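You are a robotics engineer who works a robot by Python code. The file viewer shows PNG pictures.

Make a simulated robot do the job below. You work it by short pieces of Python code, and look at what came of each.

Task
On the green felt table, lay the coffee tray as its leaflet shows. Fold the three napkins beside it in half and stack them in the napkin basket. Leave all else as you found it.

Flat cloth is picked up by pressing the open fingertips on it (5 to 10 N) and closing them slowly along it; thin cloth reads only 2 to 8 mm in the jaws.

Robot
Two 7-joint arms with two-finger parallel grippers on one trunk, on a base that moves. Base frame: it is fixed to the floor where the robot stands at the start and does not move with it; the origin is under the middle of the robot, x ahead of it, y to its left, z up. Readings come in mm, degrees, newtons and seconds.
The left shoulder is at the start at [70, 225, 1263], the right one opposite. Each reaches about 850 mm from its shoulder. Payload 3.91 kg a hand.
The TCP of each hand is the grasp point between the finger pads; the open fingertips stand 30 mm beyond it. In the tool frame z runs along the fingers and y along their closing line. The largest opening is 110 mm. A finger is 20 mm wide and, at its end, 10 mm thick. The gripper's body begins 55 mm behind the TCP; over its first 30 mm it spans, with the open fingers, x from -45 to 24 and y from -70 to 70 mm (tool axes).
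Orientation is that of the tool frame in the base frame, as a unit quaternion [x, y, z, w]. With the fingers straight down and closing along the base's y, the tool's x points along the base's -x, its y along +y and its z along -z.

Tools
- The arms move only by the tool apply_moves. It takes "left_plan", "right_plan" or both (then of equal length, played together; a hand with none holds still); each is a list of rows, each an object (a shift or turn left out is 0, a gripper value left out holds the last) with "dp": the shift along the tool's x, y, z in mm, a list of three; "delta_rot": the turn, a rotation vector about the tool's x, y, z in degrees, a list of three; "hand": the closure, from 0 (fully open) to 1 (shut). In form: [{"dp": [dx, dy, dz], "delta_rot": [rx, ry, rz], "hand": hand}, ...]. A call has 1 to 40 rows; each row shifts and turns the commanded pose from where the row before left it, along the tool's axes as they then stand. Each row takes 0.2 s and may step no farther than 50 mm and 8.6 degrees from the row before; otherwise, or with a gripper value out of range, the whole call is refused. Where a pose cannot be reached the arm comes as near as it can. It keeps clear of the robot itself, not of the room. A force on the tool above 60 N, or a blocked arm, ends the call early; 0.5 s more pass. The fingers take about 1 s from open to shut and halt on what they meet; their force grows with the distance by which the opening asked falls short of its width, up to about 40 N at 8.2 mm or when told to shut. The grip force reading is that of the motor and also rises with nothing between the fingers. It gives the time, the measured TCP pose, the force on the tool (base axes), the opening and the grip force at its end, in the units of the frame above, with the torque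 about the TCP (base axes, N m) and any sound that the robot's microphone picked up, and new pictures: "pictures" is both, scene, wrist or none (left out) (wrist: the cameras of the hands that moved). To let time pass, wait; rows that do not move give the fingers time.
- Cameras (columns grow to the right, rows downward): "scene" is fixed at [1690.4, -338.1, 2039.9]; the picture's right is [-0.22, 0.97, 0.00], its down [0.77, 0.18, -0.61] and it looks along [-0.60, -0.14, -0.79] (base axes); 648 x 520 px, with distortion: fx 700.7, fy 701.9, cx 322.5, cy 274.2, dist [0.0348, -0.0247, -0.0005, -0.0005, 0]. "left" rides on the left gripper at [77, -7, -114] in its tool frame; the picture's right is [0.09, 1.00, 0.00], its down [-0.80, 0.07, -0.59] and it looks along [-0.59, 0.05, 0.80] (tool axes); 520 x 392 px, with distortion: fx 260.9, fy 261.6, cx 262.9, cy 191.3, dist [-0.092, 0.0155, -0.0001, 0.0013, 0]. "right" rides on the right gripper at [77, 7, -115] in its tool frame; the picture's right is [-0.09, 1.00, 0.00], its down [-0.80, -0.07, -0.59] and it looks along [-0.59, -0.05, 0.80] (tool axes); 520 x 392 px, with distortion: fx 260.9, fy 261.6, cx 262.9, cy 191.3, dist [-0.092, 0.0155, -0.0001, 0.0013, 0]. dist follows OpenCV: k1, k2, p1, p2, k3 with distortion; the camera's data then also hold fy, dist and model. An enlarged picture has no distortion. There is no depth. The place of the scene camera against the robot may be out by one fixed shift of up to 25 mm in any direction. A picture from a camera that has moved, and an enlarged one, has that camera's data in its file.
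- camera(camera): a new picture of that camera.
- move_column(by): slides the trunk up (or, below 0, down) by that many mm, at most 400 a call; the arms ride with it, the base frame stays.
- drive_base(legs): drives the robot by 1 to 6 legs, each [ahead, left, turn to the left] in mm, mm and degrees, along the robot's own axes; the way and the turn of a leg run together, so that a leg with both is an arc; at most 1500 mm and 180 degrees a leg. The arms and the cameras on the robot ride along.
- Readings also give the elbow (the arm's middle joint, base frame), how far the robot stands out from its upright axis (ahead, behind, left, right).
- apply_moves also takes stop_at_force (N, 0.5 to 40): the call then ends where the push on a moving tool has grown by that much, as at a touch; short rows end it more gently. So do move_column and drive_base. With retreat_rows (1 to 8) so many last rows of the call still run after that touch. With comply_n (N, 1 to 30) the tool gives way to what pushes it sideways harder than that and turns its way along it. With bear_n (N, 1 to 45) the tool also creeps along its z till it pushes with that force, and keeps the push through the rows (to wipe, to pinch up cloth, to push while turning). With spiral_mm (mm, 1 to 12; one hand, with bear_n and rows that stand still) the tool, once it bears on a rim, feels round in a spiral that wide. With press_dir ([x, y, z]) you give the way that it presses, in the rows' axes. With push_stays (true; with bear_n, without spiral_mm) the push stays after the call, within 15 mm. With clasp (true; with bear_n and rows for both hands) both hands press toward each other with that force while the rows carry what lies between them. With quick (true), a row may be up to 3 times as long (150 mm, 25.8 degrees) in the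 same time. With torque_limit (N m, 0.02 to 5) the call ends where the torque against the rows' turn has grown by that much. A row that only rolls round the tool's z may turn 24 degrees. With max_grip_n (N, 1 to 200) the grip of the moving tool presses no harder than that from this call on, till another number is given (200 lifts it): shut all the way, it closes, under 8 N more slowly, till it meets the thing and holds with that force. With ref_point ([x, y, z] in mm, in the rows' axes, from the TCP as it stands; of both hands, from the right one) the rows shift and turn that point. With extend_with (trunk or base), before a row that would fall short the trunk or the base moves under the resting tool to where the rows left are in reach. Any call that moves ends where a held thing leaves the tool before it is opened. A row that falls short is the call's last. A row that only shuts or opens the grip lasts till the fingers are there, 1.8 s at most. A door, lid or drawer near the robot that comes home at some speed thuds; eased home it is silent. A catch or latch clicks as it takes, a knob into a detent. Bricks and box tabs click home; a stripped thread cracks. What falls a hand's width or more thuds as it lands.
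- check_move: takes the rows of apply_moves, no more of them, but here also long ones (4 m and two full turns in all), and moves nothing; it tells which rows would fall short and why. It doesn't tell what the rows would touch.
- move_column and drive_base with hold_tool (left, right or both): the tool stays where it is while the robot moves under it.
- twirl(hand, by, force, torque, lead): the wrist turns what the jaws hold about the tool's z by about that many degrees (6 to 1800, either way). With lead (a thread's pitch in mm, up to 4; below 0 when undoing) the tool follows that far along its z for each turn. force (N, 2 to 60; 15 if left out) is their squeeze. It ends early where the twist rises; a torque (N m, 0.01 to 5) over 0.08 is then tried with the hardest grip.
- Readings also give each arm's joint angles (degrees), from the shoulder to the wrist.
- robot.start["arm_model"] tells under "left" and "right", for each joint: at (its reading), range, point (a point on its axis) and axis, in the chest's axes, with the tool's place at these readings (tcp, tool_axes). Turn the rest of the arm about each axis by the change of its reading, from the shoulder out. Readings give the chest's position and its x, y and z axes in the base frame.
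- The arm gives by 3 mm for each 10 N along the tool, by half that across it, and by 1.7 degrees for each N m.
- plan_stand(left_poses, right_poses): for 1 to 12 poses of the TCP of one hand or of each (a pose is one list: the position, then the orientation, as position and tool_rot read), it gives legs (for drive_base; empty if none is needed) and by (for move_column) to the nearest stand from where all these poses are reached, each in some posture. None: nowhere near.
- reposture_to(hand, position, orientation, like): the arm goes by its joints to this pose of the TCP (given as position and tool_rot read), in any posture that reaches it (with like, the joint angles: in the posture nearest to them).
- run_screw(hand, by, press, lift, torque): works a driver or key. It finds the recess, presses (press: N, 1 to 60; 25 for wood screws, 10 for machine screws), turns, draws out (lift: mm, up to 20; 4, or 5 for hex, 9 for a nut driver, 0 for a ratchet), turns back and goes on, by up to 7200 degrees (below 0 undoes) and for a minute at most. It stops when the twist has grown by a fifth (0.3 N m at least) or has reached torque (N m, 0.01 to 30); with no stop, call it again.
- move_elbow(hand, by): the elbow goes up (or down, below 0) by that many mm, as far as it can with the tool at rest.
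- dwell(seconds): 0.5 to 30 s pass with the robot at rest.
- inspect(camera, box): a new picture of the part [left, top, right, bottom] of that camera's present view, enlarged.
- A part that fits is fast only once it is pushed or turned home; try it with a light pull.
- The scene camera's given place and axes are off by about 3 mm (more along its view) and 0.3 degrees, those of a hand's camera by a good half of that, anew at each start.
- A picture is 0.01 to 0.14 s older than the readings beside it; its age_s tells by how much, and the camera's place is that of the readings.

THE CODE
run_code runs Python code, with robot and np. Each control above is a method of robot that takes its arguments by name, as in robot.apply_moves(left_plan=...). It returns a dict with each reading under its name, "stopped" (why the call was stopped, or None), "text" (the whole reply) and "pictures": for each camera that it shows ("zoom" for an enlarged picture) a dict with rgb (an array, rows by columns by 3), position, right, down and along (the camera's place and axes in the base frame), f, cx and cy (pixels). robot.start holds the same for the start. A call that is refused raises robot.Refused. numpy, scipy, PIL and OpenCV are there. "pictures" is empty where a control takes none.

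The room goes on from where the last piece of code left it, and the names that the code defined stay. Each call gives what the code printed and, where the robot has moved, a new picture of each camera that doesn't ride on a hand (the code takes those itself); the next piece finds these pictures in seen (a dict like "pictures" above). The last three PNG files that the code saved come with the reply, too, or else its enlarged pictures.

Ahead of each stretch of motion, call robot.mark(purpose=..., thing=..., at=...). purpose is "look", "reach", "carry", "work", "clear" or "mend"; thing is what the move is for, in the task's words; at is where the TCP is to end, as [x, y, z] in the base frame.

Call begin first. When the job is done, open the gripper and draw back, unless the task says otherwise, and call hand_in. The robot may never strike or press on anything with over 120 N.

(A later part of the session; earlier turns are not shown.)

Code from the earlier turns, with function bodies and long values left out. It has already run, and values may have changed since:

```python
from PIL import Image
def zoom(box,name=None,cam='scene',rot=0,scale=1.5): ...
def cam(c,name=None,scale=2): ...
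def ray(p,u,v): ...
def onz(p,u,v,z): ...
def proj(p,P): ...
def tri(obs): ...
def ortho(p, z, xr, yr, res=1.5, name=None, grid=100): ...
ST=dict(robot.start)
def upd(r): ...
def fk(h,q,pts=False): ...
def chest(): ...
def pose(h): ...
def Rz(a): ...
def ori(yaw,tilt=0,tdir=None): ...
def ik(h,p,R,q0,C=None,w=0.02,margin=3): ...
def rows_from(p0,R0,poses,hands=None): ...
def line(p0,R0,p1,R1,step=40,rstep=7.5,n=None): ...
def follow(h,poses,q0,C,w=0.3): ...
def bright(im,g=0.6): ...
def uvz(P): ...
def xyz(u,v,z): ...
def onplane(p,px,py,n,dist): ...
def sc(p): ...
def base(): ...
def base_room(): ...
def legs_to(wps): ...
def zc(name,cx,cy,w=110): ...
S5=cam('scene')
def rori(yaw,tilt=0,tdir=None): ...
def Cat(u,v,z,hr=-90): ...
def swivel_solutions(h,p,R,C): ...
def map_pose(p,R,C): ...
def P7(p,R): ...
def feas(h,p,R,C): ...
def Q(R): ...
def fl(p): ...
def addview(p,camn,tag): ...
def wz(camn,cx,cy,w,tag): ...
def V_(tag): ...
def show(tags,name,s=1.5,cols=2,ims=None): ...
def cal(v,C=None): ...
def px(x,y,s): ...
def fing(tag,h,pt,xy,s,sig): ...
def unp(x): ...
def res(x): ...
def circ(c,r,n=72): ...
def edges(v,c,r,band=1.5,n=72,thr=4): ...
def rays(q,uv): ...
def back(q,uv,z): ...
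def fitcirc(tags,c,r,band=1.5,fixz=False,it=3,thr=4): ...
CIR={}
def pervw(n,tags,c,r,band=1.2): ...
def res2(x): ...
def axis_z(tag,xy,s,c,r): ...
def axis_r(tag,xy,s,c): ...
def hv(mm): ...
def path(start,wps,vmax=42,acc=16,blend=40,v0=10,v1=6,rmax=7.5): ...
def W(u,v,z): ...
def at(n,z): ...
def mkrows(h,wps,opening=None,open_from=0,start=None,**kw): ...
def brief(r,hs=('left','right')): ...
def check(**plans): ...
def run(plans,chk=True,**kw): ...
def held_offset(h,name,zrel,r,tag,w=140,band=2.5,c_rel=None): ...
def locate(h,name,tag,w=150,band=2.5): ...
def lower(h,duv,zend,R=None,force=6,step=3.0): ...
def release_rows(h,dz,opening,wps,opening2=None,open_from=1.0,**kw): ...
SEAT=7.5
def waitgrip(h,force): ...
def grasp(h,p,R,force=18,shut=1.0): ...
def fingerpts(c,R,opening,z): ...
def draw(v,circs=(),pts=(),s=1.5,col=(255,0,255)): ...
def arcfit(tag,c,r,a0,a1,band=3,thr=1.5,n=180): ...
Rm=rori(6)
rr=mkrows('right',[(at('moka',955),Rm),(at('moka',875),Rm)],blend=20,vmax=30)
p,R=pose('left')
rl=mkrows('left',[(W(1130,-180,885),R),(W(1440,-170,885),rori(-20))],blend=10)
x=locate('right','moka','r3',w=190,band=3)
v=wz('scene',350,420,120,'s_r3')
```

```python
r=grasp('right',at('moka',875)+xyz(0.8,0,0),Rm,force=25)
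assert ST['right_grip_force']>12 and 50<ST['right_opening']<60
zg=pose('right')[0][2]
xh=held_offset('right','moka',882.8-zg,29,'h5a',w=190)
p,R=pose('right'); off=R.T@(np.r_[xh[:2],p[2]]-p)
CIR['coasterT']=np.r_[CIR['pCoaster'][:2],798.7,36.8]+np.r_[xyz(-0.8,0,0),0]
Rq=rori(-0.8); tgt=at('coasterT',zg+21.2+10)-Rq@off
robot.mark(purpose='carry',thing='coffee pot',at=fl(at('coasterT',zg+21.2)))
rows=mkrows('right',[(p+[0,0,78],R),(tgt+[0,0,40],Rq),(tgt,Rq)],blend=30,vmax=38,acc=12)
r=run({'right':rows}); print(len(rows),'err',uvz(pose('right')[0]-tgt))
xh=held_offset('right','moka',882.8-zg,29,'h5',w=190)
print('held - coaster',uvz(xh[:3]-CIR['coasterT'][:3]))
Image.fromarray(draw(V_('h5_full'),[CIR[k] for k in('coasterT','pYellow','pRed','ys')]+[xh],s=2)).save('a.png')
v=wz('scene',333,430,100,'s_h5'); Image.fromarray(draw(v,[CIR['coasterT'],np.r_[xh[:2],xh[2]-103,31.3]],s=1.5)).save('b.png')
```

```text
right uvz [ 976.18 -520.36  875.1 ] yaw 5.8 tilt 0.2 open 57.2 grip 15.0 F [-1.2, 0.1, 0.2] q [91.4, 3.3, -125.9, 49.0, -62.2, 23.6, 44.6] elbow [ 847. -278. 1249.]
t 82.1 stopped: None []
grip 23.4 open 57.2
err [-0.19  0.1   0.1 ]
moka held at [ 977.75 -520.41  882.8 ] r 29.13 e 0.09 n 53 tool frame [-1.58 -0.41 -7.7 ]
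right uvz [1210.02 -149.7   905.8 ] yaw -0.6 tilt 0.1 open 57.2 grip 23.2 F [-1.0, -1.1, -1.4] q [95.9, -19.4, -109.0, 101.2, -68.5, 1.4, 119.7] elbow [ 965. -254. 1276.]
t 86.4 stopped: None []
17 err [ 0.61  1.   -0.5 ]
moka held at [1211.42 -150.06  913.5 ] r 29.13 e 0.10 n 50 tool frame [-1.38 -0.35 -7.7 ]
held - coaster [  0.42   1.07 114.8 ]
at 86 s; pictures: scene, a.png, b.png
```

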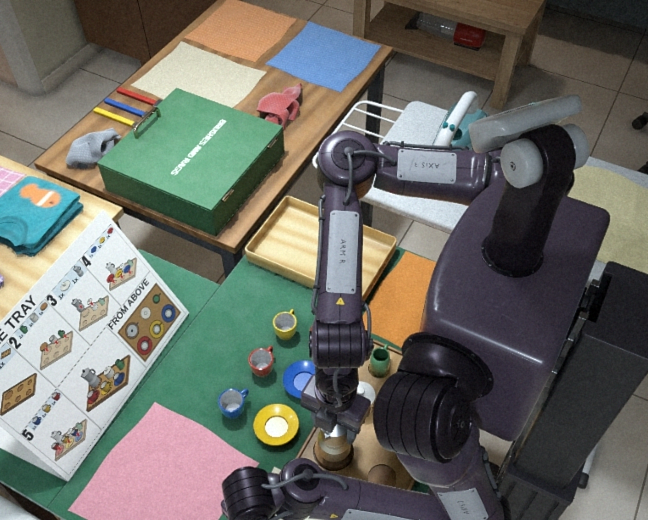

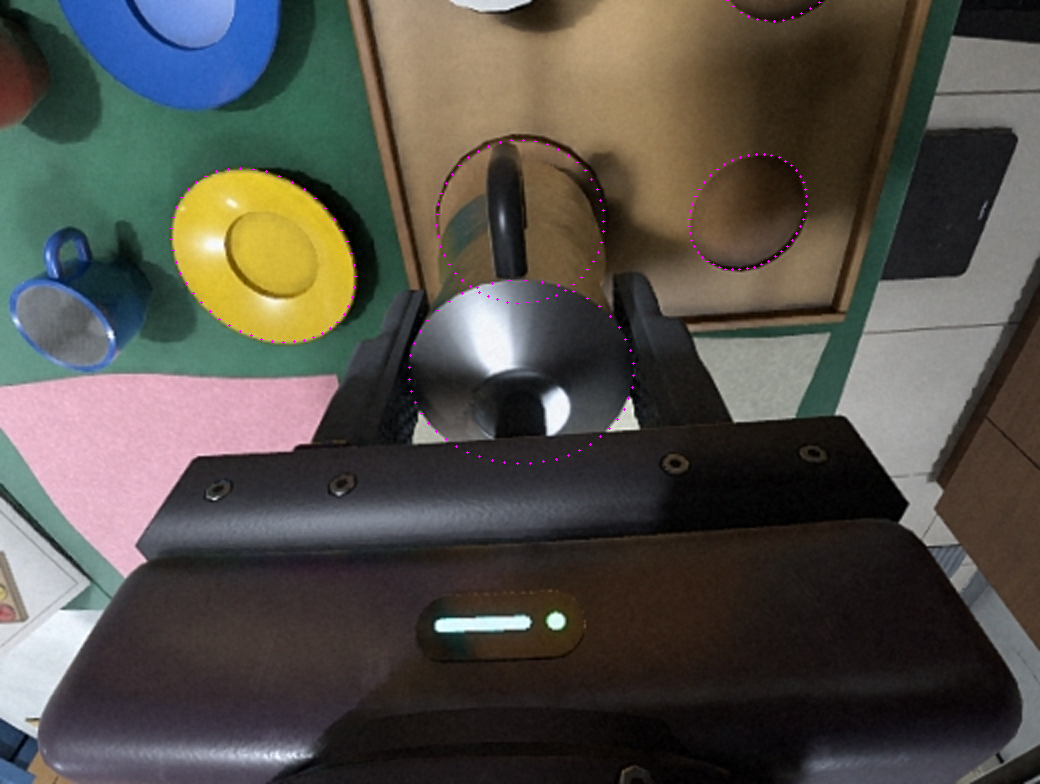

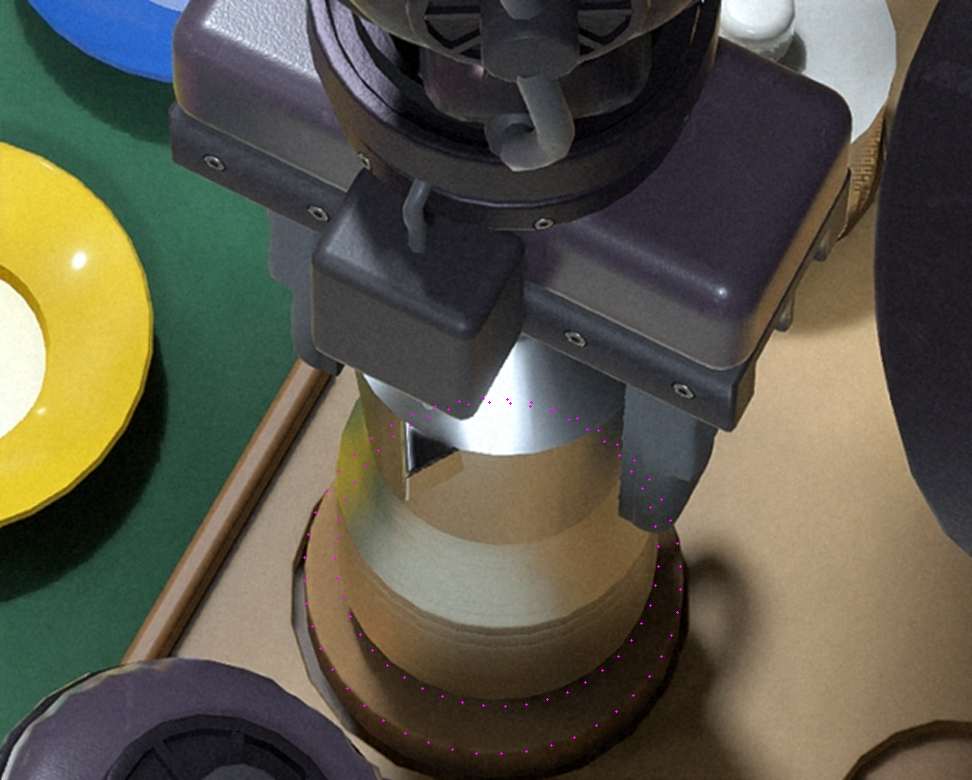

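```python
r=lower('right',(0.8,-0.8),zg+21.2-3.5); print('rise',pose('right')[0][2]-zg)
# look ahead: saucers and cups from candidate stands
def chain(h,w,C):
    ws=[map_pose(p_,R_,C) for p_,R_ in w]; return check(**{h:rows_from(*pose(h),ws)})
def pp(src,dst,zs,zd,y0,y1,zc):
    return [(at(src,zc),rori(y0)),(at(src,zs),rori(y0)),(at(src,zc),rori(y0)),(at(dst,zc),rori(y1)),(at(dst,zd),rori(y1)),(at(dst,zc),rori(y1))]
for (bu,bv,cz) in [(1180,170,1253),(1190,150,1253),(1170,190,1253)]:
    C=Cat(bu,bv,cz); print('---',bu,bv)
    for a in [('bs','pBlue',818,826,-45,-45,890),('ys','pYellow',818,826,-45,-45,890),('rs','pRed',818,826,-45,-45,890),('bcup','pBlue',830,845,-17,0,905),('ycup','pYellow',830,845,4,0,905),('rcup','pRed',830,845,-2,0,905)]:
        print(a[0],chain('right',pp(*a),C))
```

```text
right uvz [1211.03 -150.79  896.9 ] yaw -0.6 tilt 0.2 open 57.2 grip 23.1 F [-1.7, 0.7, -0.2] q [94.9, -19.7, -110.2, 100.1, -67.6, 0.7, 118.9] elbow [ 966. -254. 1271.]
t 88.1 stopped: stopped in row 5 (right hand): the force on the tool changed by as much as was asked; the commanded pose now lies on the row's line, as far along as the tool got ["stopped in row 5 (right hand): the force on the tool changed by as much as was asked; the commanded pose now lies on the row's line, as far along as the tool got"]
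xy err [ 0.2  -0.28]
rise 21.799999999999955
--- 1180 170
bs right hand would fall short: row 4, 6 (row 4: joint 4, 5 at its end (1 is at the shoulder); short by 7.0 mm and 0.0 degrees; the last pose is in reach with the trunk moved by 50.0 mm; with extend_with the robot looks for a place from which the rows are in reach)
ys every row is in reach
rs every row is in reach
bcup right hand would fall short: row 4, 6 (row 4: joint 4, 5 at its end (1 is at the shoulder); short by 23.0 mm and 1.0 degrees; the last pose is in reach with the trunk moved by 50.0 mm; with extend_with the robot looks for a place from which the rows are in reach)
ycup every row is in reach
rcup every row is in reach
--- 1190 150
bs right hand would fall short: row 4, 6 (row 4: joint 4 at its end (1 is at the shoulder); short by 33.0 mm and 0.0 degrees; the last pose is in reach with the trunk moved by 50.0 mm; with extend_with the robot looks for a place from which the rows are in reach)
ys every row is in reach
rs every row is in reach
bcup right hand would fall short: row 4, 5, 6 (row 4: joint 4, 5 at its end (1 is at the shoulder); short by 46.0 mm and 2.0 degrees; the last pose is in reach with the trunk moved by 50.0 mm; with extend_with the robot looks for a place from which the rows are in reach)
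ycup every row is in reach
rcup every row is in reach
--- 1170 190
bs every row is in reach
ys every row is in reach
rs every row is in reach
bcup every row is in reach
ycup every row is in reach
rcup every row is in reach
at 88 s; pictures: scene
```

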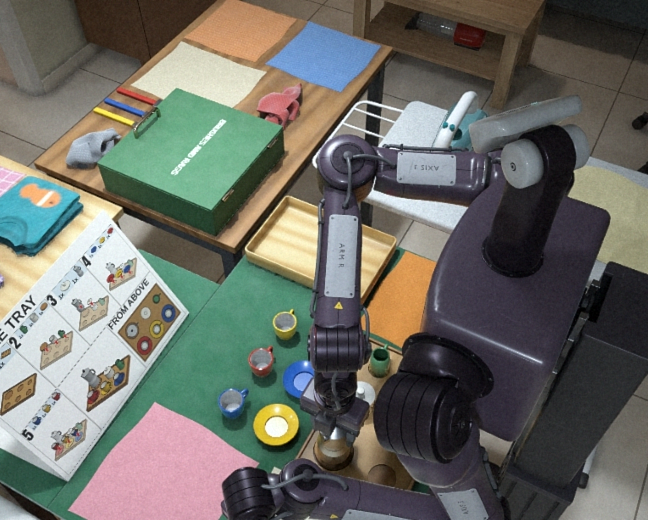

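```python
robot.mark(purpose='clear',thing='coffee pot',at=fl(pose('right')[0]+[0,0,60]))
r=run({'right':[{'hand':hv(82)}]},chk=False)
p,R=pose('right'); Rd=rori(-45)
robot.mark(purpose='reach',thing='blue saucer',at=fl(at('bs',819)))
rows=mkrows('right',[(p+xyz(-8,0,68),R),(W(1130,-200,960),rori(-20)),(at('bs',885),Rd)],opening=102,open_from=1.0,blend=[15,40])
r=run({'right':rows})
legs=legs_to([(1170,193,-90)]); print(legs)
r=upd(robot.drive_base(legs=legs,hold_tool='right')); brief(r); print(base_room())
v=addview(cam('right'),'right','r4_full'); x=locate('right','bs','r4',w=170,band=4); x2=locate('right','ys','r4',w=170,band=4)
Image.fromarray(draw(V_('r4_full'),[CIR[k] for k in('bs','ys','rcup','bcup','ycup')],s=2)).save('a.png')
```

```text
right uvz [1210.37 -150.65  896.5 ] yaw -0.6 tilt 0.3 open 82.1 grip 0.1 F [-1.6, -0.1, 0.5] q [94.8, -19.7, -110.3, 100.2, -67.6, 0.7, 118.9] elbow [ 966. -254. 1271.]
t 89.0 stopped: None []
right uvz [1102.65 -272.5   885.6 ] yaw -45.2 tilt 0.5 open 102.2 grip 0.1 F [-0.5, -0.3, 0.8] q [93.9, 5.1, -113.6, 102.5, -66.1, -1.6, 140.7] elbow [ 839. -277. 1266.]
t 91.4 stopped: None []
[[-101.83874995268141, 91.41460439031617, 1.0]]
left uvz [1537.12  -62.53  886.  ] yaw -19.1 tilt 0.3 open 35.6 grip 0.0 F [-2.0, 0.0, -0.2] q [-27.2, -4.5, 25.2, 135.4, 21.6, -110.2, 25.8] elbow [1379.  244.  979.]
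right uvz [1102.64 -271.26  885.4 ] yaw -45.0 tilt 0.3 open 102.2 grip 0.1 F [-0.6, -0.4, 0.3] q [96.2, 19.4, -117.9, 94.4, -63.5, 3.7, 119.7] elbow [ 863. -167. 1276.]
t 95.1 stopped: None []
(array([1171.38,  192.63]), -89.8)
bs seen off by [-0.17  0.08] r 44.17 e 0.06 n 72
ys seen off by [0.33 0.31] r 44.13 e 0.04 n 31
at 95 s; pictures: scene, a.png
```

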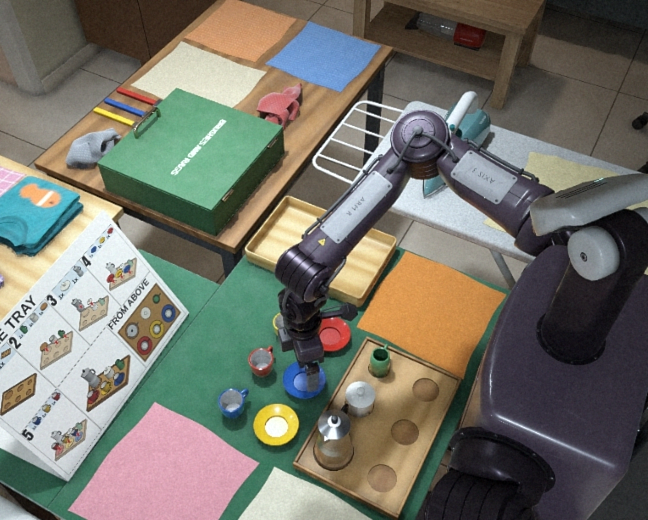

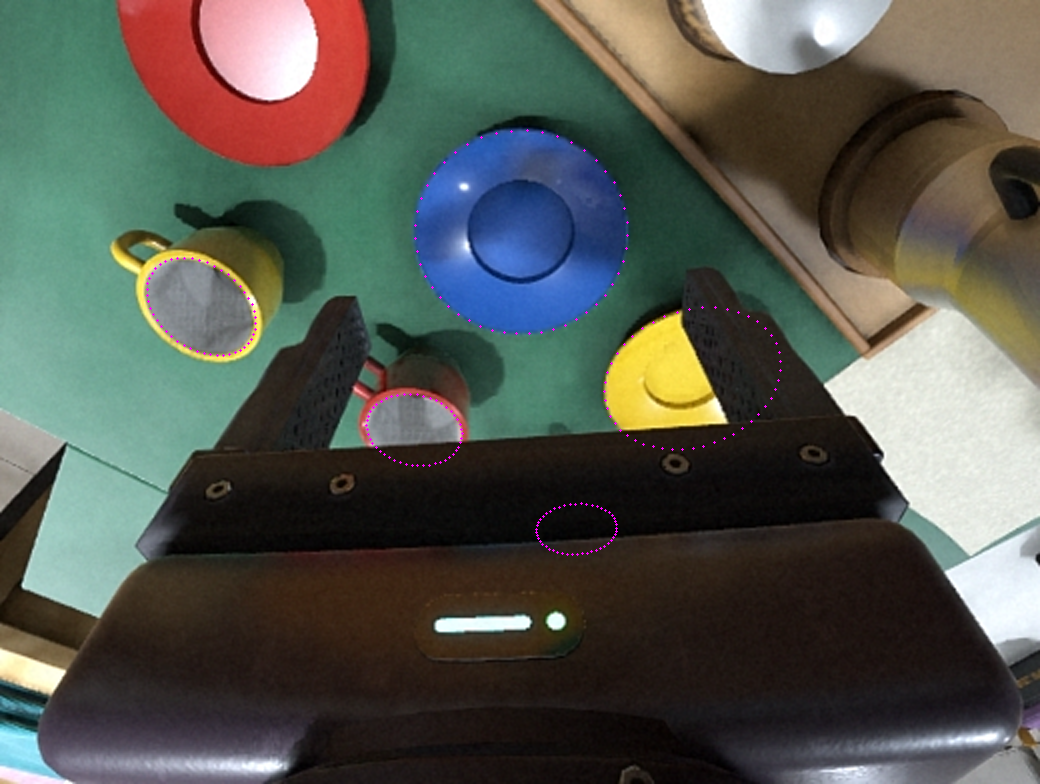

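```python
def pick_saucer(n,R,descend=True):
    tp=at(n,817.5)
    if descend: run({'right':mkrows('right',[(tp,R)],vmax=28)},chk=False)
    grasp('right',tp,R,force=15)
    assert ST['right_grip_force']>7 and 82<ST['right_opening']<90
    zg=pose('right')[0][2]
    xh=held_offset('right',n,795.2-zg,44,n+'_a',w=220)
    p,R=pose('right'); return zg,R.T@(np.r_[xh[:2],p[2]]-p)
def hover_saucer(n,dst,zg,a0,a1,others):
    xh=held_offset('right',n,795.2-zg,44,n+'_h',w=220)
    print('held - pocket',uvz(xh[:3]-CIR[dst][:3]))
    for o in others: locate('right',o,n+'_h')
    Image.fromarray(draw(V_(n+'_h_full'),[CIR[k] for k in('pBlue','pYellow','pRed','pJug','pSugar')]+[xh],s=2)).save('a.png')
    cx,cy=proj(cal(dict(S5,cam='scene')),CIR[dst][:3])[0]
    v=wz('scene',cx,cy-5,80,'s_'+n+'_h'); Image.fromarray(draw(v,[CIR[dst],xh],s=1.5)).save('b.png')
    try:
        c,e,k=arcfit('s_'+n+'_h',xh,43.9,a0,a1); print('by scene - pocket',uvz(c-CIR[dst][:3]),e,k)
    except Exception as ex: print(ex)
    return xh
zg,off=pick_saucer('bs',Rd)
p,R=pose('right'); tgt=at('pBlue',zg+SEAT+11)-Rd@off
robot.mark(purpose='carry',thing='blue saucer',at=fl(at('pBlue',zg+SEAT)))
rows=mkrows('right',[(p+[0,0,88],R),(np.r_[tgt[:2],901],Rd),(tgt,Rd)],blend=[28,22])
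r=run({'right':rows}); print(len(rows),'err',uvz(pose('right')[0]-tgt))
xh=hover_saucer('bs','pBlue',zg,-90,20,['pYellow'])
```

```text
right uvz [1103.17 -273.29  816.8 ] yaw -45.0 tilt 0.1 open 102.2 grip 0.1 F [-1.1, -1.1, 2.5] q [87.9, 16.2, -120.9, 86.1, -58.2, -0.2, 115.8] elbow [ 879. -171. 1232.]
t 96.3 stopped: None []
right uvz [1102.41 -272.35  818.2 ] yaw -45.0 tilt 0.1 open 87.1 grip 0.5 F [-0.6, -1.4, 1.9] q [88.0, 16.3, -120.7, 86.3, -58.5, -0.1, 115.8] elbow [ 878. -172. 1233.]
t 97.5 stopped: None []
grip 12.0 open 85.7
err [-0.63  0.41  0.9 ]
bs held at [1102.67 -273.28  795.2 ] r 44.35 e 0.11 n 71 tool frame [-1.14 -0.44 23.2 ]
right uvz [1010.49  -43.17  836.5 ] yaw -45.0 tilt 0.1 open 85.7 grip 12.1 F [-1.7, -0.3, -0.1] q [82.4, 44.0, -123.9, 134.2, -63.6, -30.5, 129.8] elbow [ 749. -104. 1212.]
t 101.4 stopped: None []
11 err [ 1.78 -0.15 -0.4 ]
bs held at [1010.86  -44.17  813.3 ] r 44.17 e 0.17 n 72 tool frame [-1.01 -0.43 23.2 ]
held - pocket [ 1.64 -0.09 23.54]
pYellow seen off by [-2.07 -1.12] r 24.79 e 0.13 n 24
by scene - pocket [ 1.24  1.44 23.54] 0.054906836833367834 51
at 101 s; pictures: scene, a.png, b.png
```

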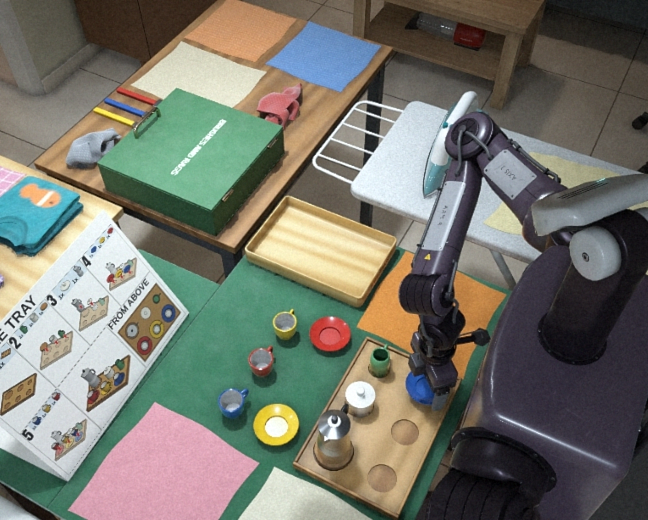

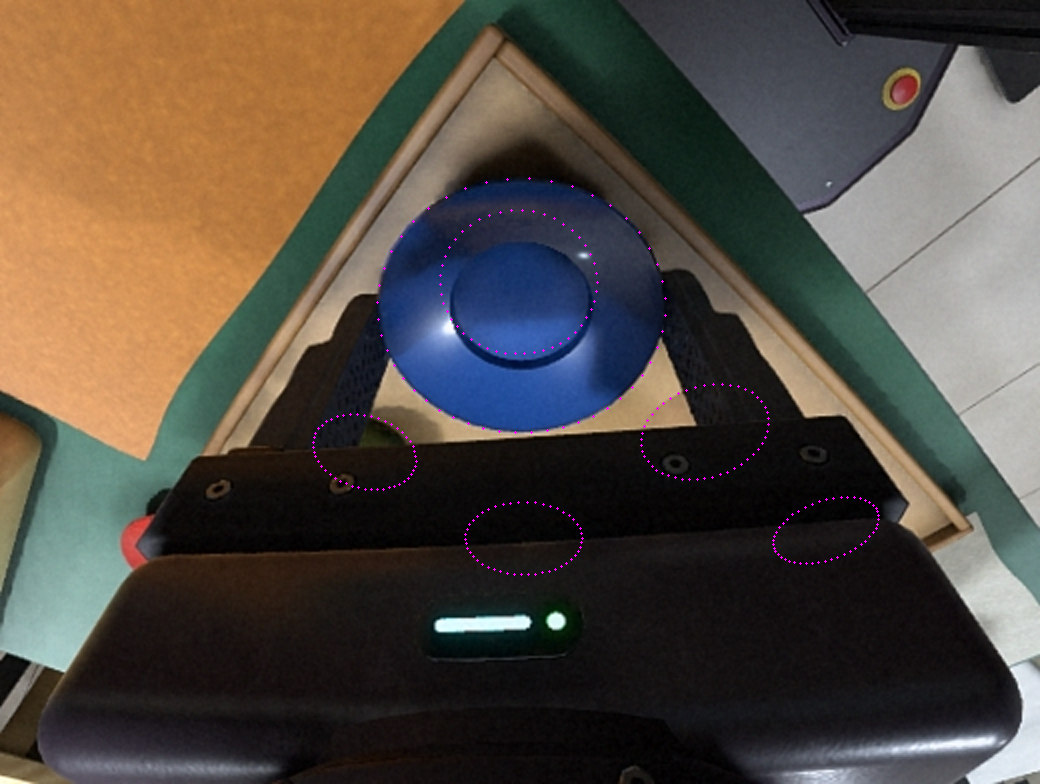

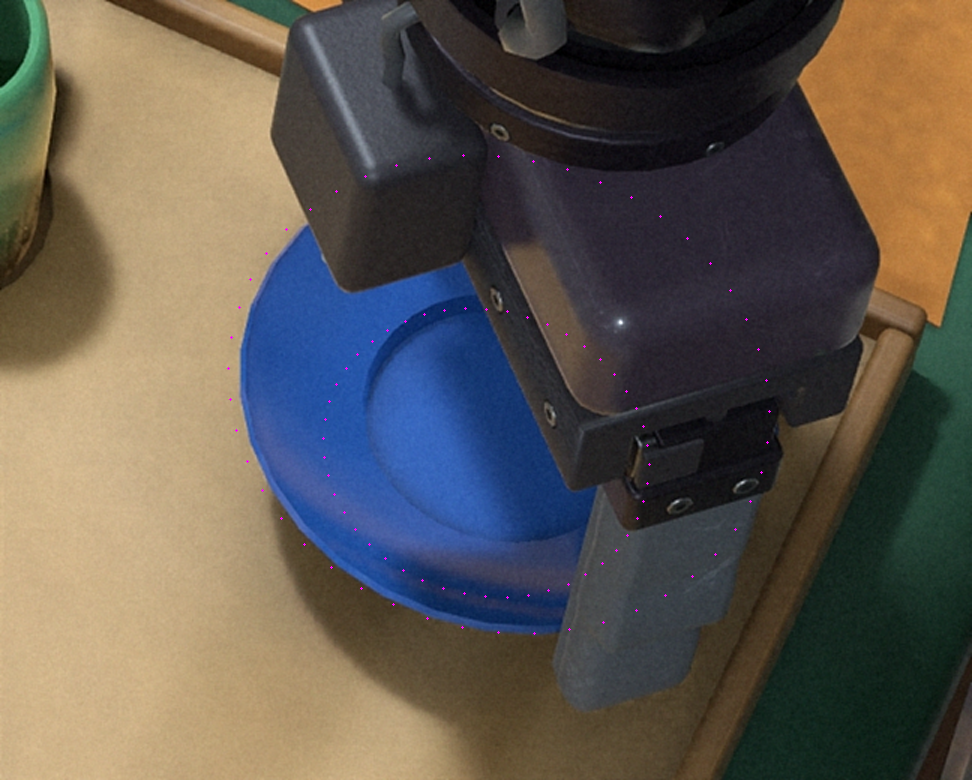

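```python
r=lower('right',(-1.3,-1.0),zg+SEAT-3); print('seat',pose('right')[0][2]-zg)
```

```text
right uvz [1008.52  -44.3   825.9 ] yaw -44.8 tilt 0.2 open 85.7 grip 11.7 F [-1.9, 0.3, 1.7] q [80.9, 44.6, -124.5, 132.5, -61.6, -31.5, 126.9] elbow [ 747. -100. 1206.]
t 103.0 stopped: stopped in row 5 (right hand): the force on the tool changed by as much as was asked; the commanded pose now lies on the row's line, as far along as the tool got ["stopped in row 5 (right hand): the force on the tool changed by as much as was asked; the commanded pose now lies on the row's line, as far along as the tool got"]
xy err [-0.68 -0.13]
seat 7.5
at 103 s; pictures: scene
```

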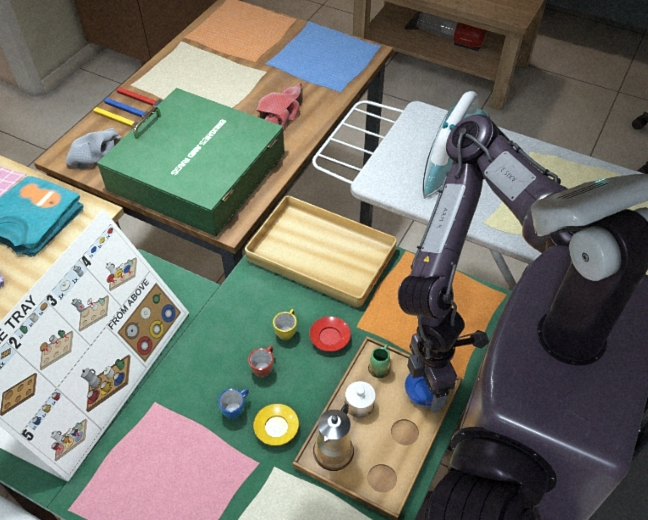

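```python
def boxpts(x,y,z,st=6):
    g=[np.linspace(a,b_,max(2,int((b_-a)/st)+1)) for a,b_ in(x,y,z)]
    P=np.stack(np.meshgrid(*g,indexing='ij'),-1).reshape(-1,3)
    m=np.zeros(len(P),bool)
    for k,(a,b_) in enumerate((x,y,z)): m|=(P[:,k]==a)|(P[:,k]==b_)
    return P[m]
def handpts(op):
    o=op/2
    return np.vstack([boxpts((-10,10),(o,o+10),(10,30)),boxpts((-10,10),(-o-10,-o),(10,30)),boxpts((-11,11),(o,o+15),(-62,10)),boxpts((-11,11),(-o-15,-o),(-62,10)),
       boxpts((-24,24),(-59,59),(-105,-55)),boxpts((-46,-24),(-18,18),(-105,-60)),boxpts((55,100),(-25,30),(-140,-98),10),boxpts((-45,45),(-45,45),(-230,-105),15)])
OB={}  # name: list of (x,y,r,ztop)
def setob(n,c,parts): OB[n]=[(*(np.array(c[:2])+xyz(du,dv,0)[:2]),r,zt) for du,dv,r,zt in parts]
setob('pot',CIR['coasterT'],[(0,0,32,843),(0,0,29.5,906),(0,0,14,916),(0,0,7,930),(-35,0,5,902),(-44,0,5,902),(-52,0,5,902),(33,0,6,905)])
setob('sugar',CIR['pSugar'],[(0,0,29,833),(0,0,8,847)]); setob('jug',CIR['pJug'],[(0,0,21,844),(-27,0,4,840),(-34,0,4,840)])
for n in('bcup','ycup','rcup'): setob(n,CIR[n],[(0,0,25,824),(-30,0,6,820),(-37,0,6,820)])
def clearance(poses,op,held=None,skip=()):
    H=handpts(op)
    if held is not None:
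        r_,zb=held; a=np.arange(36)*np.pi/18
        H=np.vstack([H]+[np.c_[rr*np.cos(a),rr*np.sin(a),np.full(36,zb)] for rr in(r_,r_*.66,r_*.33)])
    best={}
    for (p0,R0),(p1,R1) in zip(poses[:-1],poses[1:]):
        for p,R in line(p0,R0,p1,R1,step=8,rstep=3):
            P=p+H@R.T
            for n,parts in OB.items():
                if n in skip: continue
                for x,y,r,zt in parts:
                    dh=np.maximum(np.hypot(P[:,0]-x,P[:,1]-y)-r,0); dz=np.maximum(P[:,2]-zt,0)
                    best[n]=min(best.get(n,1e9),float(np.hypot(dh,dz).min()))
    return {k:round(v_) for k,v_ in best.items() if v_<40}
p,R=pose('right')
w1=[(np.r_[p[:2],895],R),(W(1085,-275,893),Rd),(at('ys',862),Rd),(at('ys',817.5),Rd)]
ps=[(p,R)]+path((p,R),w1,blend=[22,60,25])[0]; print(len(ps),clearance(ps,102))
w2=[(at('ys',850),Rd),(W(1075,-270,903),Rd),(W(1085,-70,903),Rd),(at('pYellow',875),Rd),(at('pYellow',837),Rd)]
ps=[(at('ys',817.5),Rd)]; ps+=path(ps[0],w2,blend=[20,60,40,20])[0]; print(len(ps),clearance(ps,88,held=(44,40)))
w3=[(at('rs',903),Rd),(W(1070,-48,903),Rd),(at('pRed',870),Rd),(at('pRed',837),Rd)]
ps=[(at('rs',817.5),Rd)]; ps+=path(ps[0],w3,blend=[25,60,20])[0]; print(len(ps),clearance(ps,88,held=(44,40)))
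```

```text
14 {'pot': 26, 'sugar': 17, 'jug': 20, 'bcup': 35, 'rcup': 26}
14 {'pot': 25, 'sugar': 15, 'jug': 21, 'bcup': 26, 'rcup': 29}
15 {'pot': 19, 'sugar': 21, 'jug': 19, 'ycup': 27}
at 103 s; pictures: none, as the robot has not moved
```

```python
robot.mark(purpose='clear',thing='blue saucer',at=fl(pose('right')[0]+[0,0,60]))
r=run({'right':[{'hand':hv(96)}]},chk=False)
p,R=pose('right')
w1=[(np.r_[p[:2],901],R),(W(1082,-275,900),Rd),(at('ys',862),Rd),(at('ys',817.5),Rd)]
robot.mark(purpose='reach',thing='yellow saucer',at=fl(at('ys',817.5)))
r=run({'right':mkrows('right',w1,opening=102,open_from=1.2,blend=[22,60,25])}); print('err',uvz(pose('right')[0]-at('ys',817.5)))
assert r['stopped'] is None
zg,off=pick_saucer('ys',Rd,descend=False)
p,R=pose('right'); tgt=at('pYellow',zg+SEAT+11)-Rd@off
w2=[(p+[0,0,35],Rd),(W(1075,-270,909),Rd),(W(1085,-66,909),Rd),(tgt+[0,0,42],Rd),(tgt,Rd)]
robot.mark(purpose='carry',thing='yellow saucer',at=fl(at('pYellow',zg+SEAT)))
r=run({'right':mkrows('right',w2,blend=[20,60,35,20])}); print('err',uvz(pose('right')[0]-tgt))
xh=hover_saucer('ys','pYellow',zg,-90,20,[])
v=wz('scene',425,388,70,'s_bsT'); x,e,_=fitcirc(['s_bsT'],at('pBlue',802.8),43.9,3,fixz=True,thr=2); print('blue saucer',uvz(x[:3]-CIR['pBlue'][:3]),x[3],e)
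```

```text
right uvz [1008.8   -43.81  826.  ] yaw -44.8 tilt 0.4 open 95.8 grip 0.0 F [-2.1, -0.2, 1.1] q [80.8, 43.9, -124.4, 132.5, -62.3, -31.8, 128.0] elbow [ 750. -103. 1205.]
t 103.8 stopped: None []
right uvz [1213.74 -275.89  819.  ] yaw -45.4 tilt 0.3 open 101.9 grip 0.1 F [-0.6, -2.0, 1.2] q [82.0, -1.2, -113.2, 69.4, -65.5, 0.1, 117.9] elbow [ 971. -175. 1203.]
t 107.3 stopped: None []
err [-1.55 -1.46  1.5 ]
right uvz [1214.99 -274.74  817.8 ] yaw -45.0 tilt 0.4 open 86.0 grip 0.1 F [-0.7, -0.9, 1.1] q [81.8, -1.5, -113.2, 68.8, -65.5, 0.5, 117.3] elbow [ 973. -174. 1201.]
t 108.7 stopped: None []
grip 11.3 open 84.2
err [-0.37 -0.43  0.5 ]
ys held at [1215.   -275.31  795.2 ] r 44.42 e 0.10 n 68 tool frame [-0.32 -0.34 22.8 ]
right uvz [1112.96  -45.18  836.4 ] yaw -45.0 tilt 0.3 open 84.2 grip 12.0 F [-1.3, 0.5, 1.1] q [82.3, 17.3, -119.4, 125.1, -67.3, -23.7, 150.0] elbow [ 874. -167. 1204.]
t 112.4 stopped: None []
err [-0.1   0.02 -0.1 ]
ys held at [1112.7   -45.73  813.6 ] r 44.29 e 0.16 n 69 tool frame [-0.29 -0.63 22.8 ]
held - pocket [-0.44 -0.08 23.85]
by scene - pocket [-0.17  1.16 23.85] 0.054383754909224535 55
blue saucer [-1.5  -0.15 13.04] 44.50909489047052 0.34153442809145673
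at 112 s; pictures: scene, a.png, b.png
```

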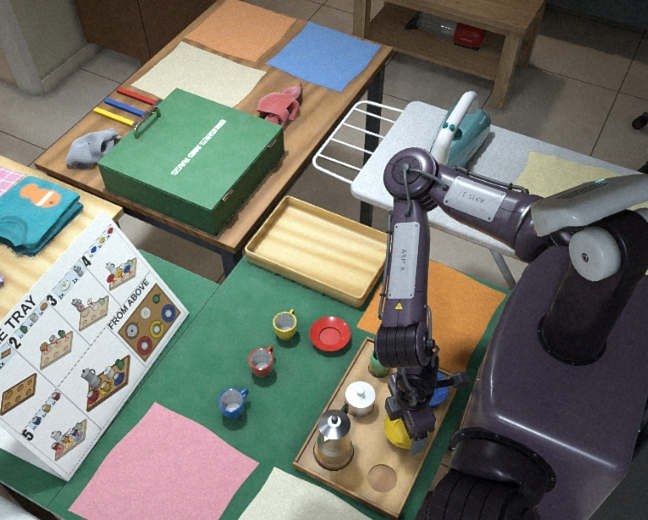

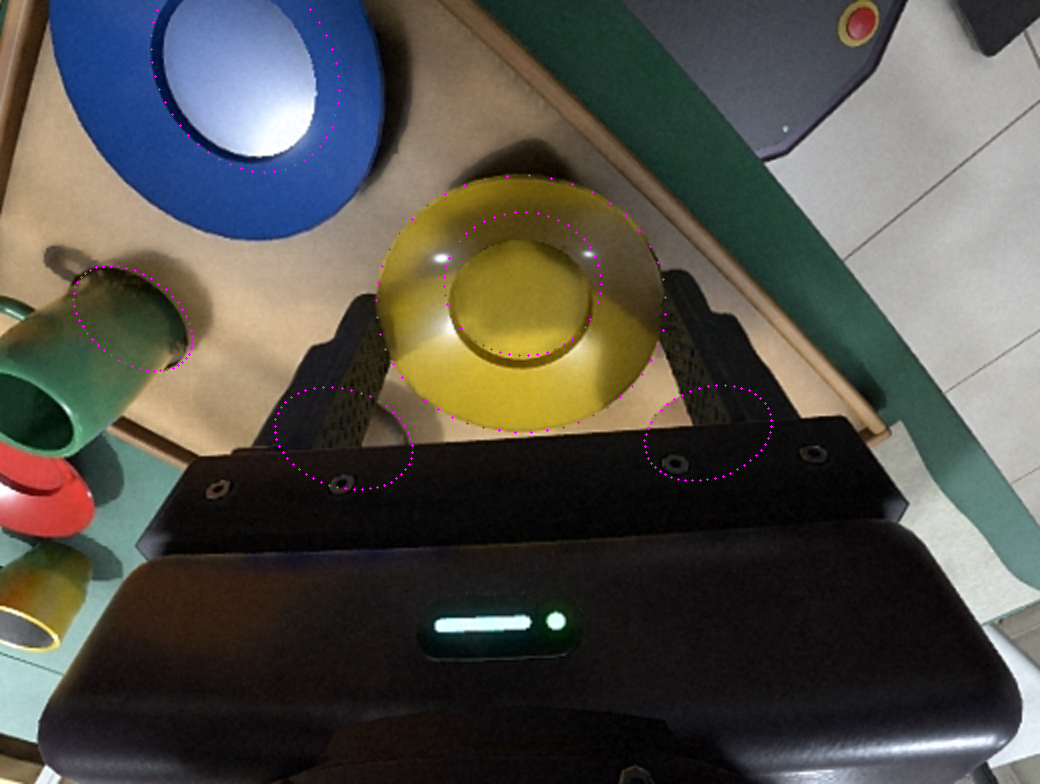

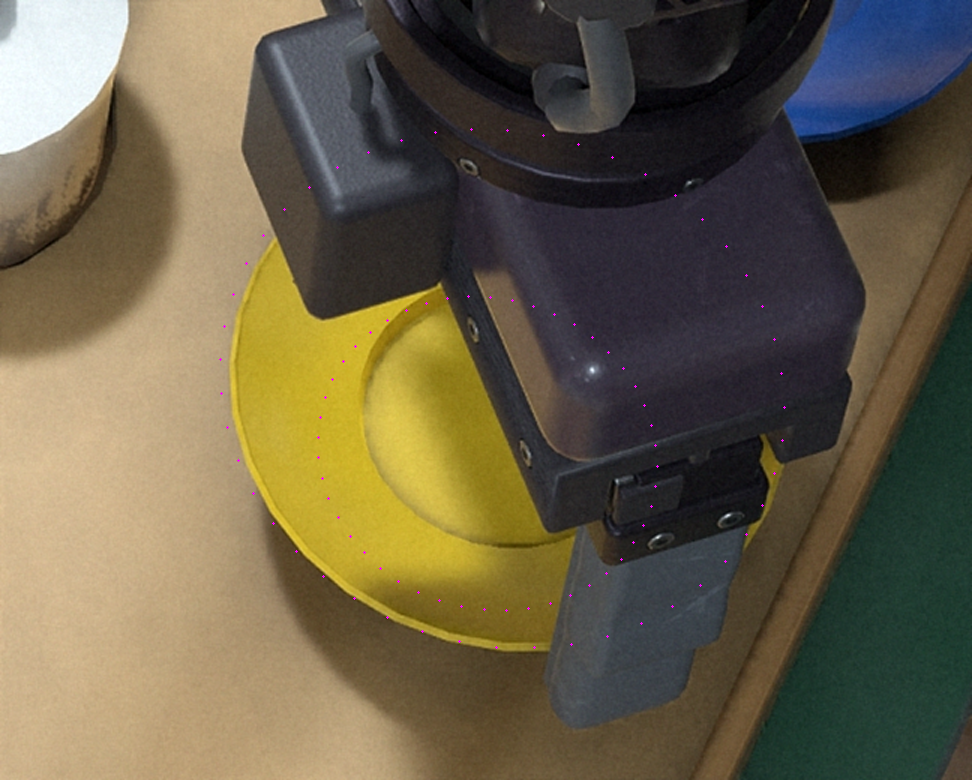

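```python
r=lower('right',(0.3,-0.7),zg+SEAT-3); seat=pose('right')[0][2]-zg; print('seat',seat)
assert 6<seat<9
robot.mark(purpose='clear',thing='yellow saucer',at=fl(pose('right')[0]+[0,0,60]))
r=run({'right':[{'hand':hv(96)}]},chk=False)
p,R=pose('right')
w1=[(np.r_[p[:2],901],R),(at('rs',900),Rd),(at('rs',817.5),Rd)]
ps=[(p,R)]+path((p,R),w1,blend=[22,40])[0]; cl=clearance(ps,102); print(cl); assert min(cl.values())>=12
robot.mark(purpose='reach',thing='red saucer',at=fl(at('rs',817.5)))
r=run({'right':mkrows('right',w1,opening=102,open_from=1.2,blend=[22,40])}); print('err',uvz(pose('right')[0]-at('rs',817.5)))
assert r['stopped'] is None
zg,off=pick_saucer('rs',Rd,descend=False)
p,R=pose('right'); tgt=at('pRed',zg+SEAT+11)-Rd@off
w3=[(np.r_[p[:2],908],Rd),(W(1070,-44,908),Rd),(np.r_[tgt[:2],875]+xyz(0,3,0),Rd),(tgt,Rd)]
robot.mark(purpose='carry',thing='red saucer',at=fl(at('pRed',zg+SEAT)))
r=run({'right':mkrows('right',w3,blend=[25,60,20])}); print('err',uvz(pose('right')[0]-tgt))
xh=hover_saucer('rs','pRed',zg,-60,20,[])
```

```text
right uvz [1112.75  -45.54  825.7 ] yaw -44.8 tilt 0.1 open 84.2 grip 12.1 F [-0.9, -0.5, 0.7] q [81.0, 17.3, -120.4, 123.7, -66.0, -25.3, 148.3] elbow [ 873. -166. 1197.]
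t 114.1 stopped: stopped in row 5 (right hand): the force on the tool changed by as much as was asked; the commanded pose now lies on the row's line, as far along as the tool got ["stopped in row 5 (right hand): the force on the tool changed by as much as was asked; the commanded pose now lies on the row's line, as far along as the tool got"]
xy err [-0.52  0.33]
seat 7.7000000000000455
right uvz [1113.72  -45.7   825.3 ] yaw -44.8 tilt 0.1 open 96.1 grip 0.1 F [-0.8, -0.4, 0.9] q [80.9, 17.1, -120.3, 123.4, -66.0, -25.1, 148.3] elbow [ 874. -165. 1197.]
t 115.5 stopped: None []
{'sugar': 24, 'jug': 27}
right uvz [ 980.24 -275.24  817.7 ] yaw -44.8 tilt 0.3 open 102.2 grip 0.0 F [-0.4, -0.9, 2.1] q [88.1, 36.0, -121.2, 92.5, -57.5, -2.8, 101.2] elbow [ 783. -131. 1237.]
t 118.9 stopped: None []
err [-0.64  0.31  0.2 ]
right uvz [ 981.7 -276.1  817.4] yaw -45.2 tilt 0.1 open 87.1 grip 0.0 F [-0.6, 0.0, 1.5] q [87.9, 35.4, -121.0, 92.1, -58.0, -3.0, 101.9] elbow [ 785. -134. 1236.]
t 120.1 stopped: None []
grip 11.5 open 85.0
err [ 0.28 -0.07  0.2 ]
rs held at [ 980.77 -275.83  795.2 ] r 44.31 e 0.10 n 72 tool frame [ 0.02 -0.43 22.5 ]
right uvz [1216.77  -47.97  834.4 ] yaw -45.1 tilt 0.0 open 85.0 grip 11.7 F [-1.0, -0.6, 1.3] q [82.0, -3.2, -115.3, 109.9, -69.1, -15.9, 157.3] elbow [ 981. -173. 1201.]
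t 124.7 stopped: None []
err [-0.83 -1.09 -1.8 ]
rs held at [1216.48  -48.22  811.9 ] r 44.35 e 0.14 n 72 tool frame [ 0.03 -0.38 22.5 ]
held - pocket [-0.73 -1.11 22.14]
by scene - pocket [-0.54 -0.64 22.14] 0.053417964709698396 40
at 125 s; pictures: scene, a.png, b.png
```

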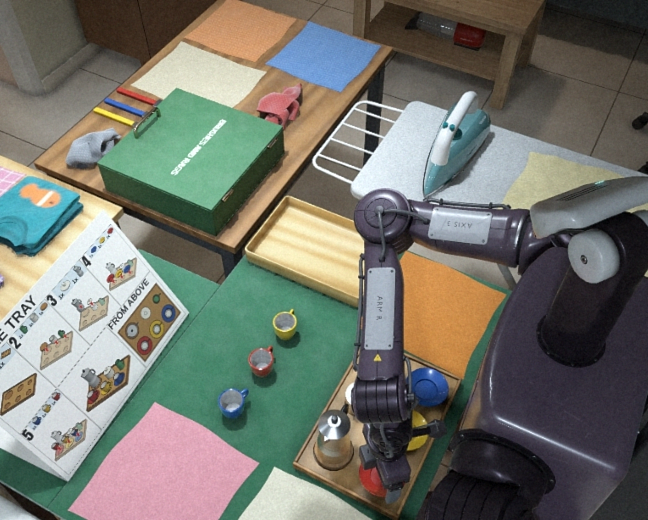

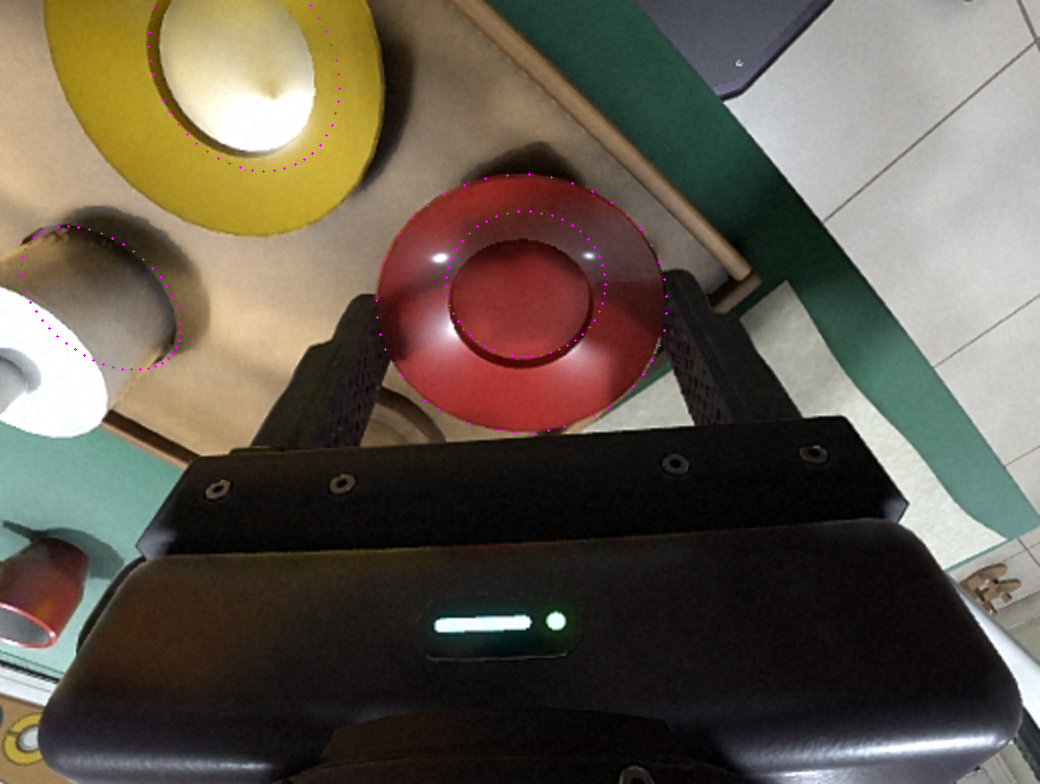

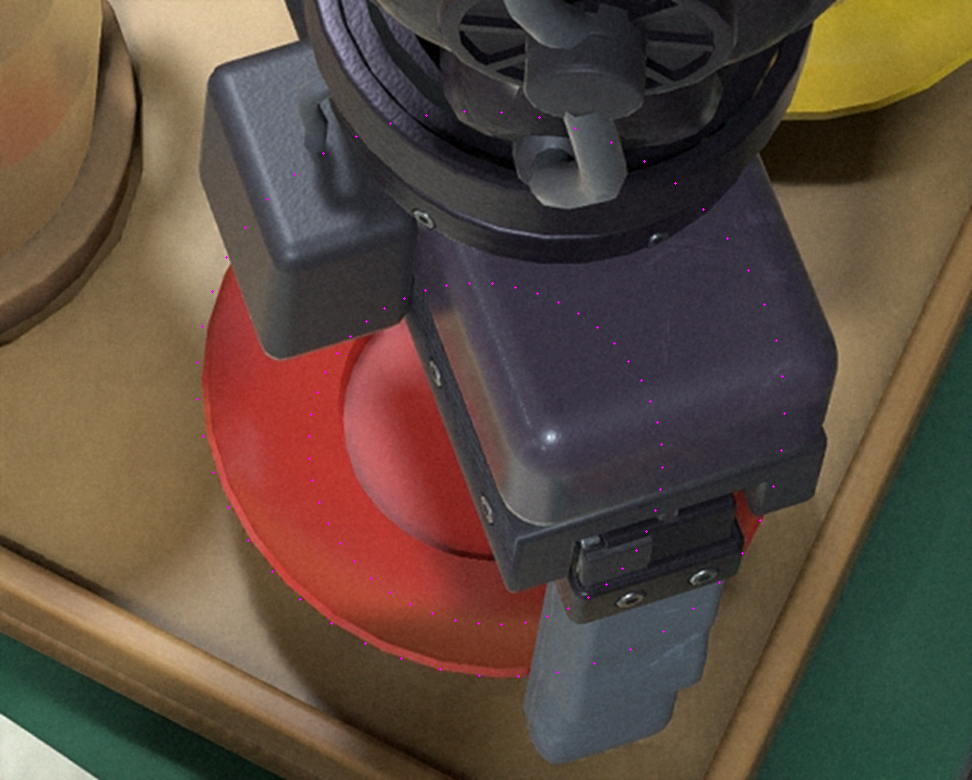

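```python
r=lower('right',(0.7,0.8),zg+SEAT-3); seat=pose('right')[0][2]-zg; print('seat',seat)
assert 6<seat<9
p,R=pose('right'); Rb=rori(-17); R0c=rori(-0.8)
wA=[(np.r_[p[:2],985],R),(at('bcup',985)+xyz(0,90,0),Rb),(at('bcup',880),Rb),(at('bcup',833),Rb)]
bA=[40,70,25]
ps=[(p,R)]+path((p,R),wA,blend=bA)[0]; print(len(ps),clearance(ps,96),clearance(ps,68))
wB=[(at('bcup',900),Rb),(W(1065,-225,917),R0c),(W(1030,-90,917),R0c),(at('pBlue',890),R0c),(at('pBlue',856),R0c)]
ps2=[ps[-1]]+path(ps[-1],wB,blend=[30,80,40,20])[0]; print(len(ps2),clearance(ps2,50,held=(25,55.5),skip=('bcup',)))
print(check(right=rows_from(p,R,ps[1:]+ps2[1:])))
```

```text
right uvz [1217.82  -46.46  825.2 ] yaw -45.0 tilt 0.1 open 85.0 grip 11.8 F [-0.2, -0.4, 2.3] q [80.8, -3.6, -116.3, 108.6, -68.4, -16.8, 156.5] elbow [ 982. -172. 1195.]
t 126.5 stopped: stopped in row 5 (right hand): the force on the tool changed by as much as was asked; the commanded pose now lies on the row's line, as far along as the tool got ["stopped in row 5 (right hand): the force on the tool changed by as much as was asked; the commanded pose now lies on the row's line, as far along as the tool got"]
xy err [0.35 0.71]
seat 7.5
16 {'pot': 20, 'bcup': 22} {'pot': 20, 'bcup': 8}
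15 {'sugar': 24, 'jug': 15, 'rcup': 33}
every row is in reach
at 127 s; pictures: scene
```

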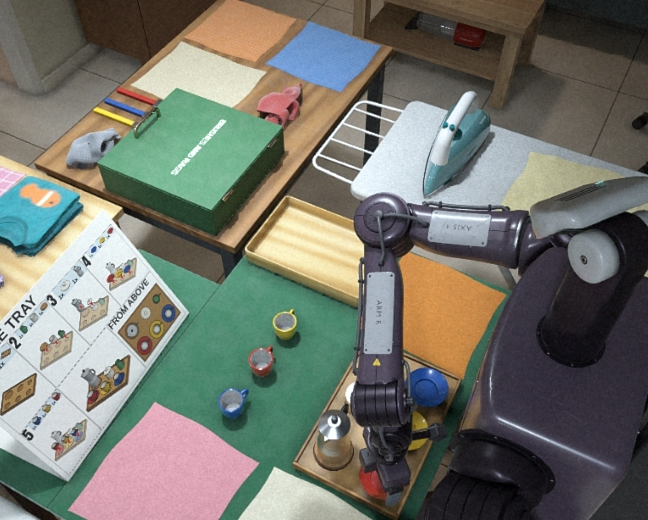

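```python
robot.mark(purpose='clear',thing='red saucer',at=fl(pose('right')[0]+[0,0,80]))
r=run({'right':[{'hand':hv(96)}]},chk=False)
p,R=pose('right'); wA[0]=(np.r_[p[:2],987],R)
robot.mark(purpose='reach',thing='blue cup',at=fl(at('bcup',833)))
r=run({'right':mkrows('right',wA,opening=70,open_from=0.6,blend=bA)}); print('err',uvz(pose('right')[0]-at('bcup',833)))
v=addview(cam('right'),'right','r5_full'); x=locate('right','bcup','r5',w=150,band=3)
Image.fromarray(draw(V_('r5_full'),[x],s=2)).save('a.png')
ims=[]
for n,k in (('pBlue','wB'),('pYellow','wY'),('pRed','wR')):
    cx,cy=proj(cal(dict(S5,cam='scene')),at(n,800))[0]; v=wz('scene',cx,cy,70,'s_'+k)
    x,e,_=fitcirc(['s_'+k],at(n,802.8),43.9,2.5,fixz=True,thr=2); print(n,uvz(x[:3]-CIR[n][:3]),x[3],e)
    CIR[k]=np.r_[x[:2],794.1,23]; ims.append(draw(v,[x,CIR[k]],s=1))
show(None,'b.png',s=1,ims=ims)
```

```text
right uvz [1217.19  -46.42  825.2 ] yaw -45.0 tilt 0.3 open 96.1 grip 0.0 F [-1.0, -0.7, 1.9] q [80.8, -3.6, -116.3, 108.8, -68.4, -17.1, 156.7] elbow [ 982. -172. 1195.]
t 127.3 stopped: None []
right uvz [1222.89 -369.59  832.7 ] yaw -17.1 tilt 0.2 open 68.8 grip 0.1 F [-2.0, -0.6, 0.8] q [83.2, -16.5, -126.0, 36.3, -62.6, 22.4, 77.9] elbow [1047. -158. 1206.]
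t 131.2 stopped: None []
err [ 0.56 -0.36 -0.3 ]
bcup seen off by [1.39 0.12] r 22.09 e 0.01 n 72
pBlue [ 0.46  0.29 13.04] 43.84855263381398 0.0986709036133746
pYellow [-0.18  0.53 13.05] 43.88836692357975 0.0858224631648099
pRed [ 0.61  0.7  13.04] 43.98843437319757 0.05213283447022832
at 131 s; pictures: scene, a.png, b.png
```

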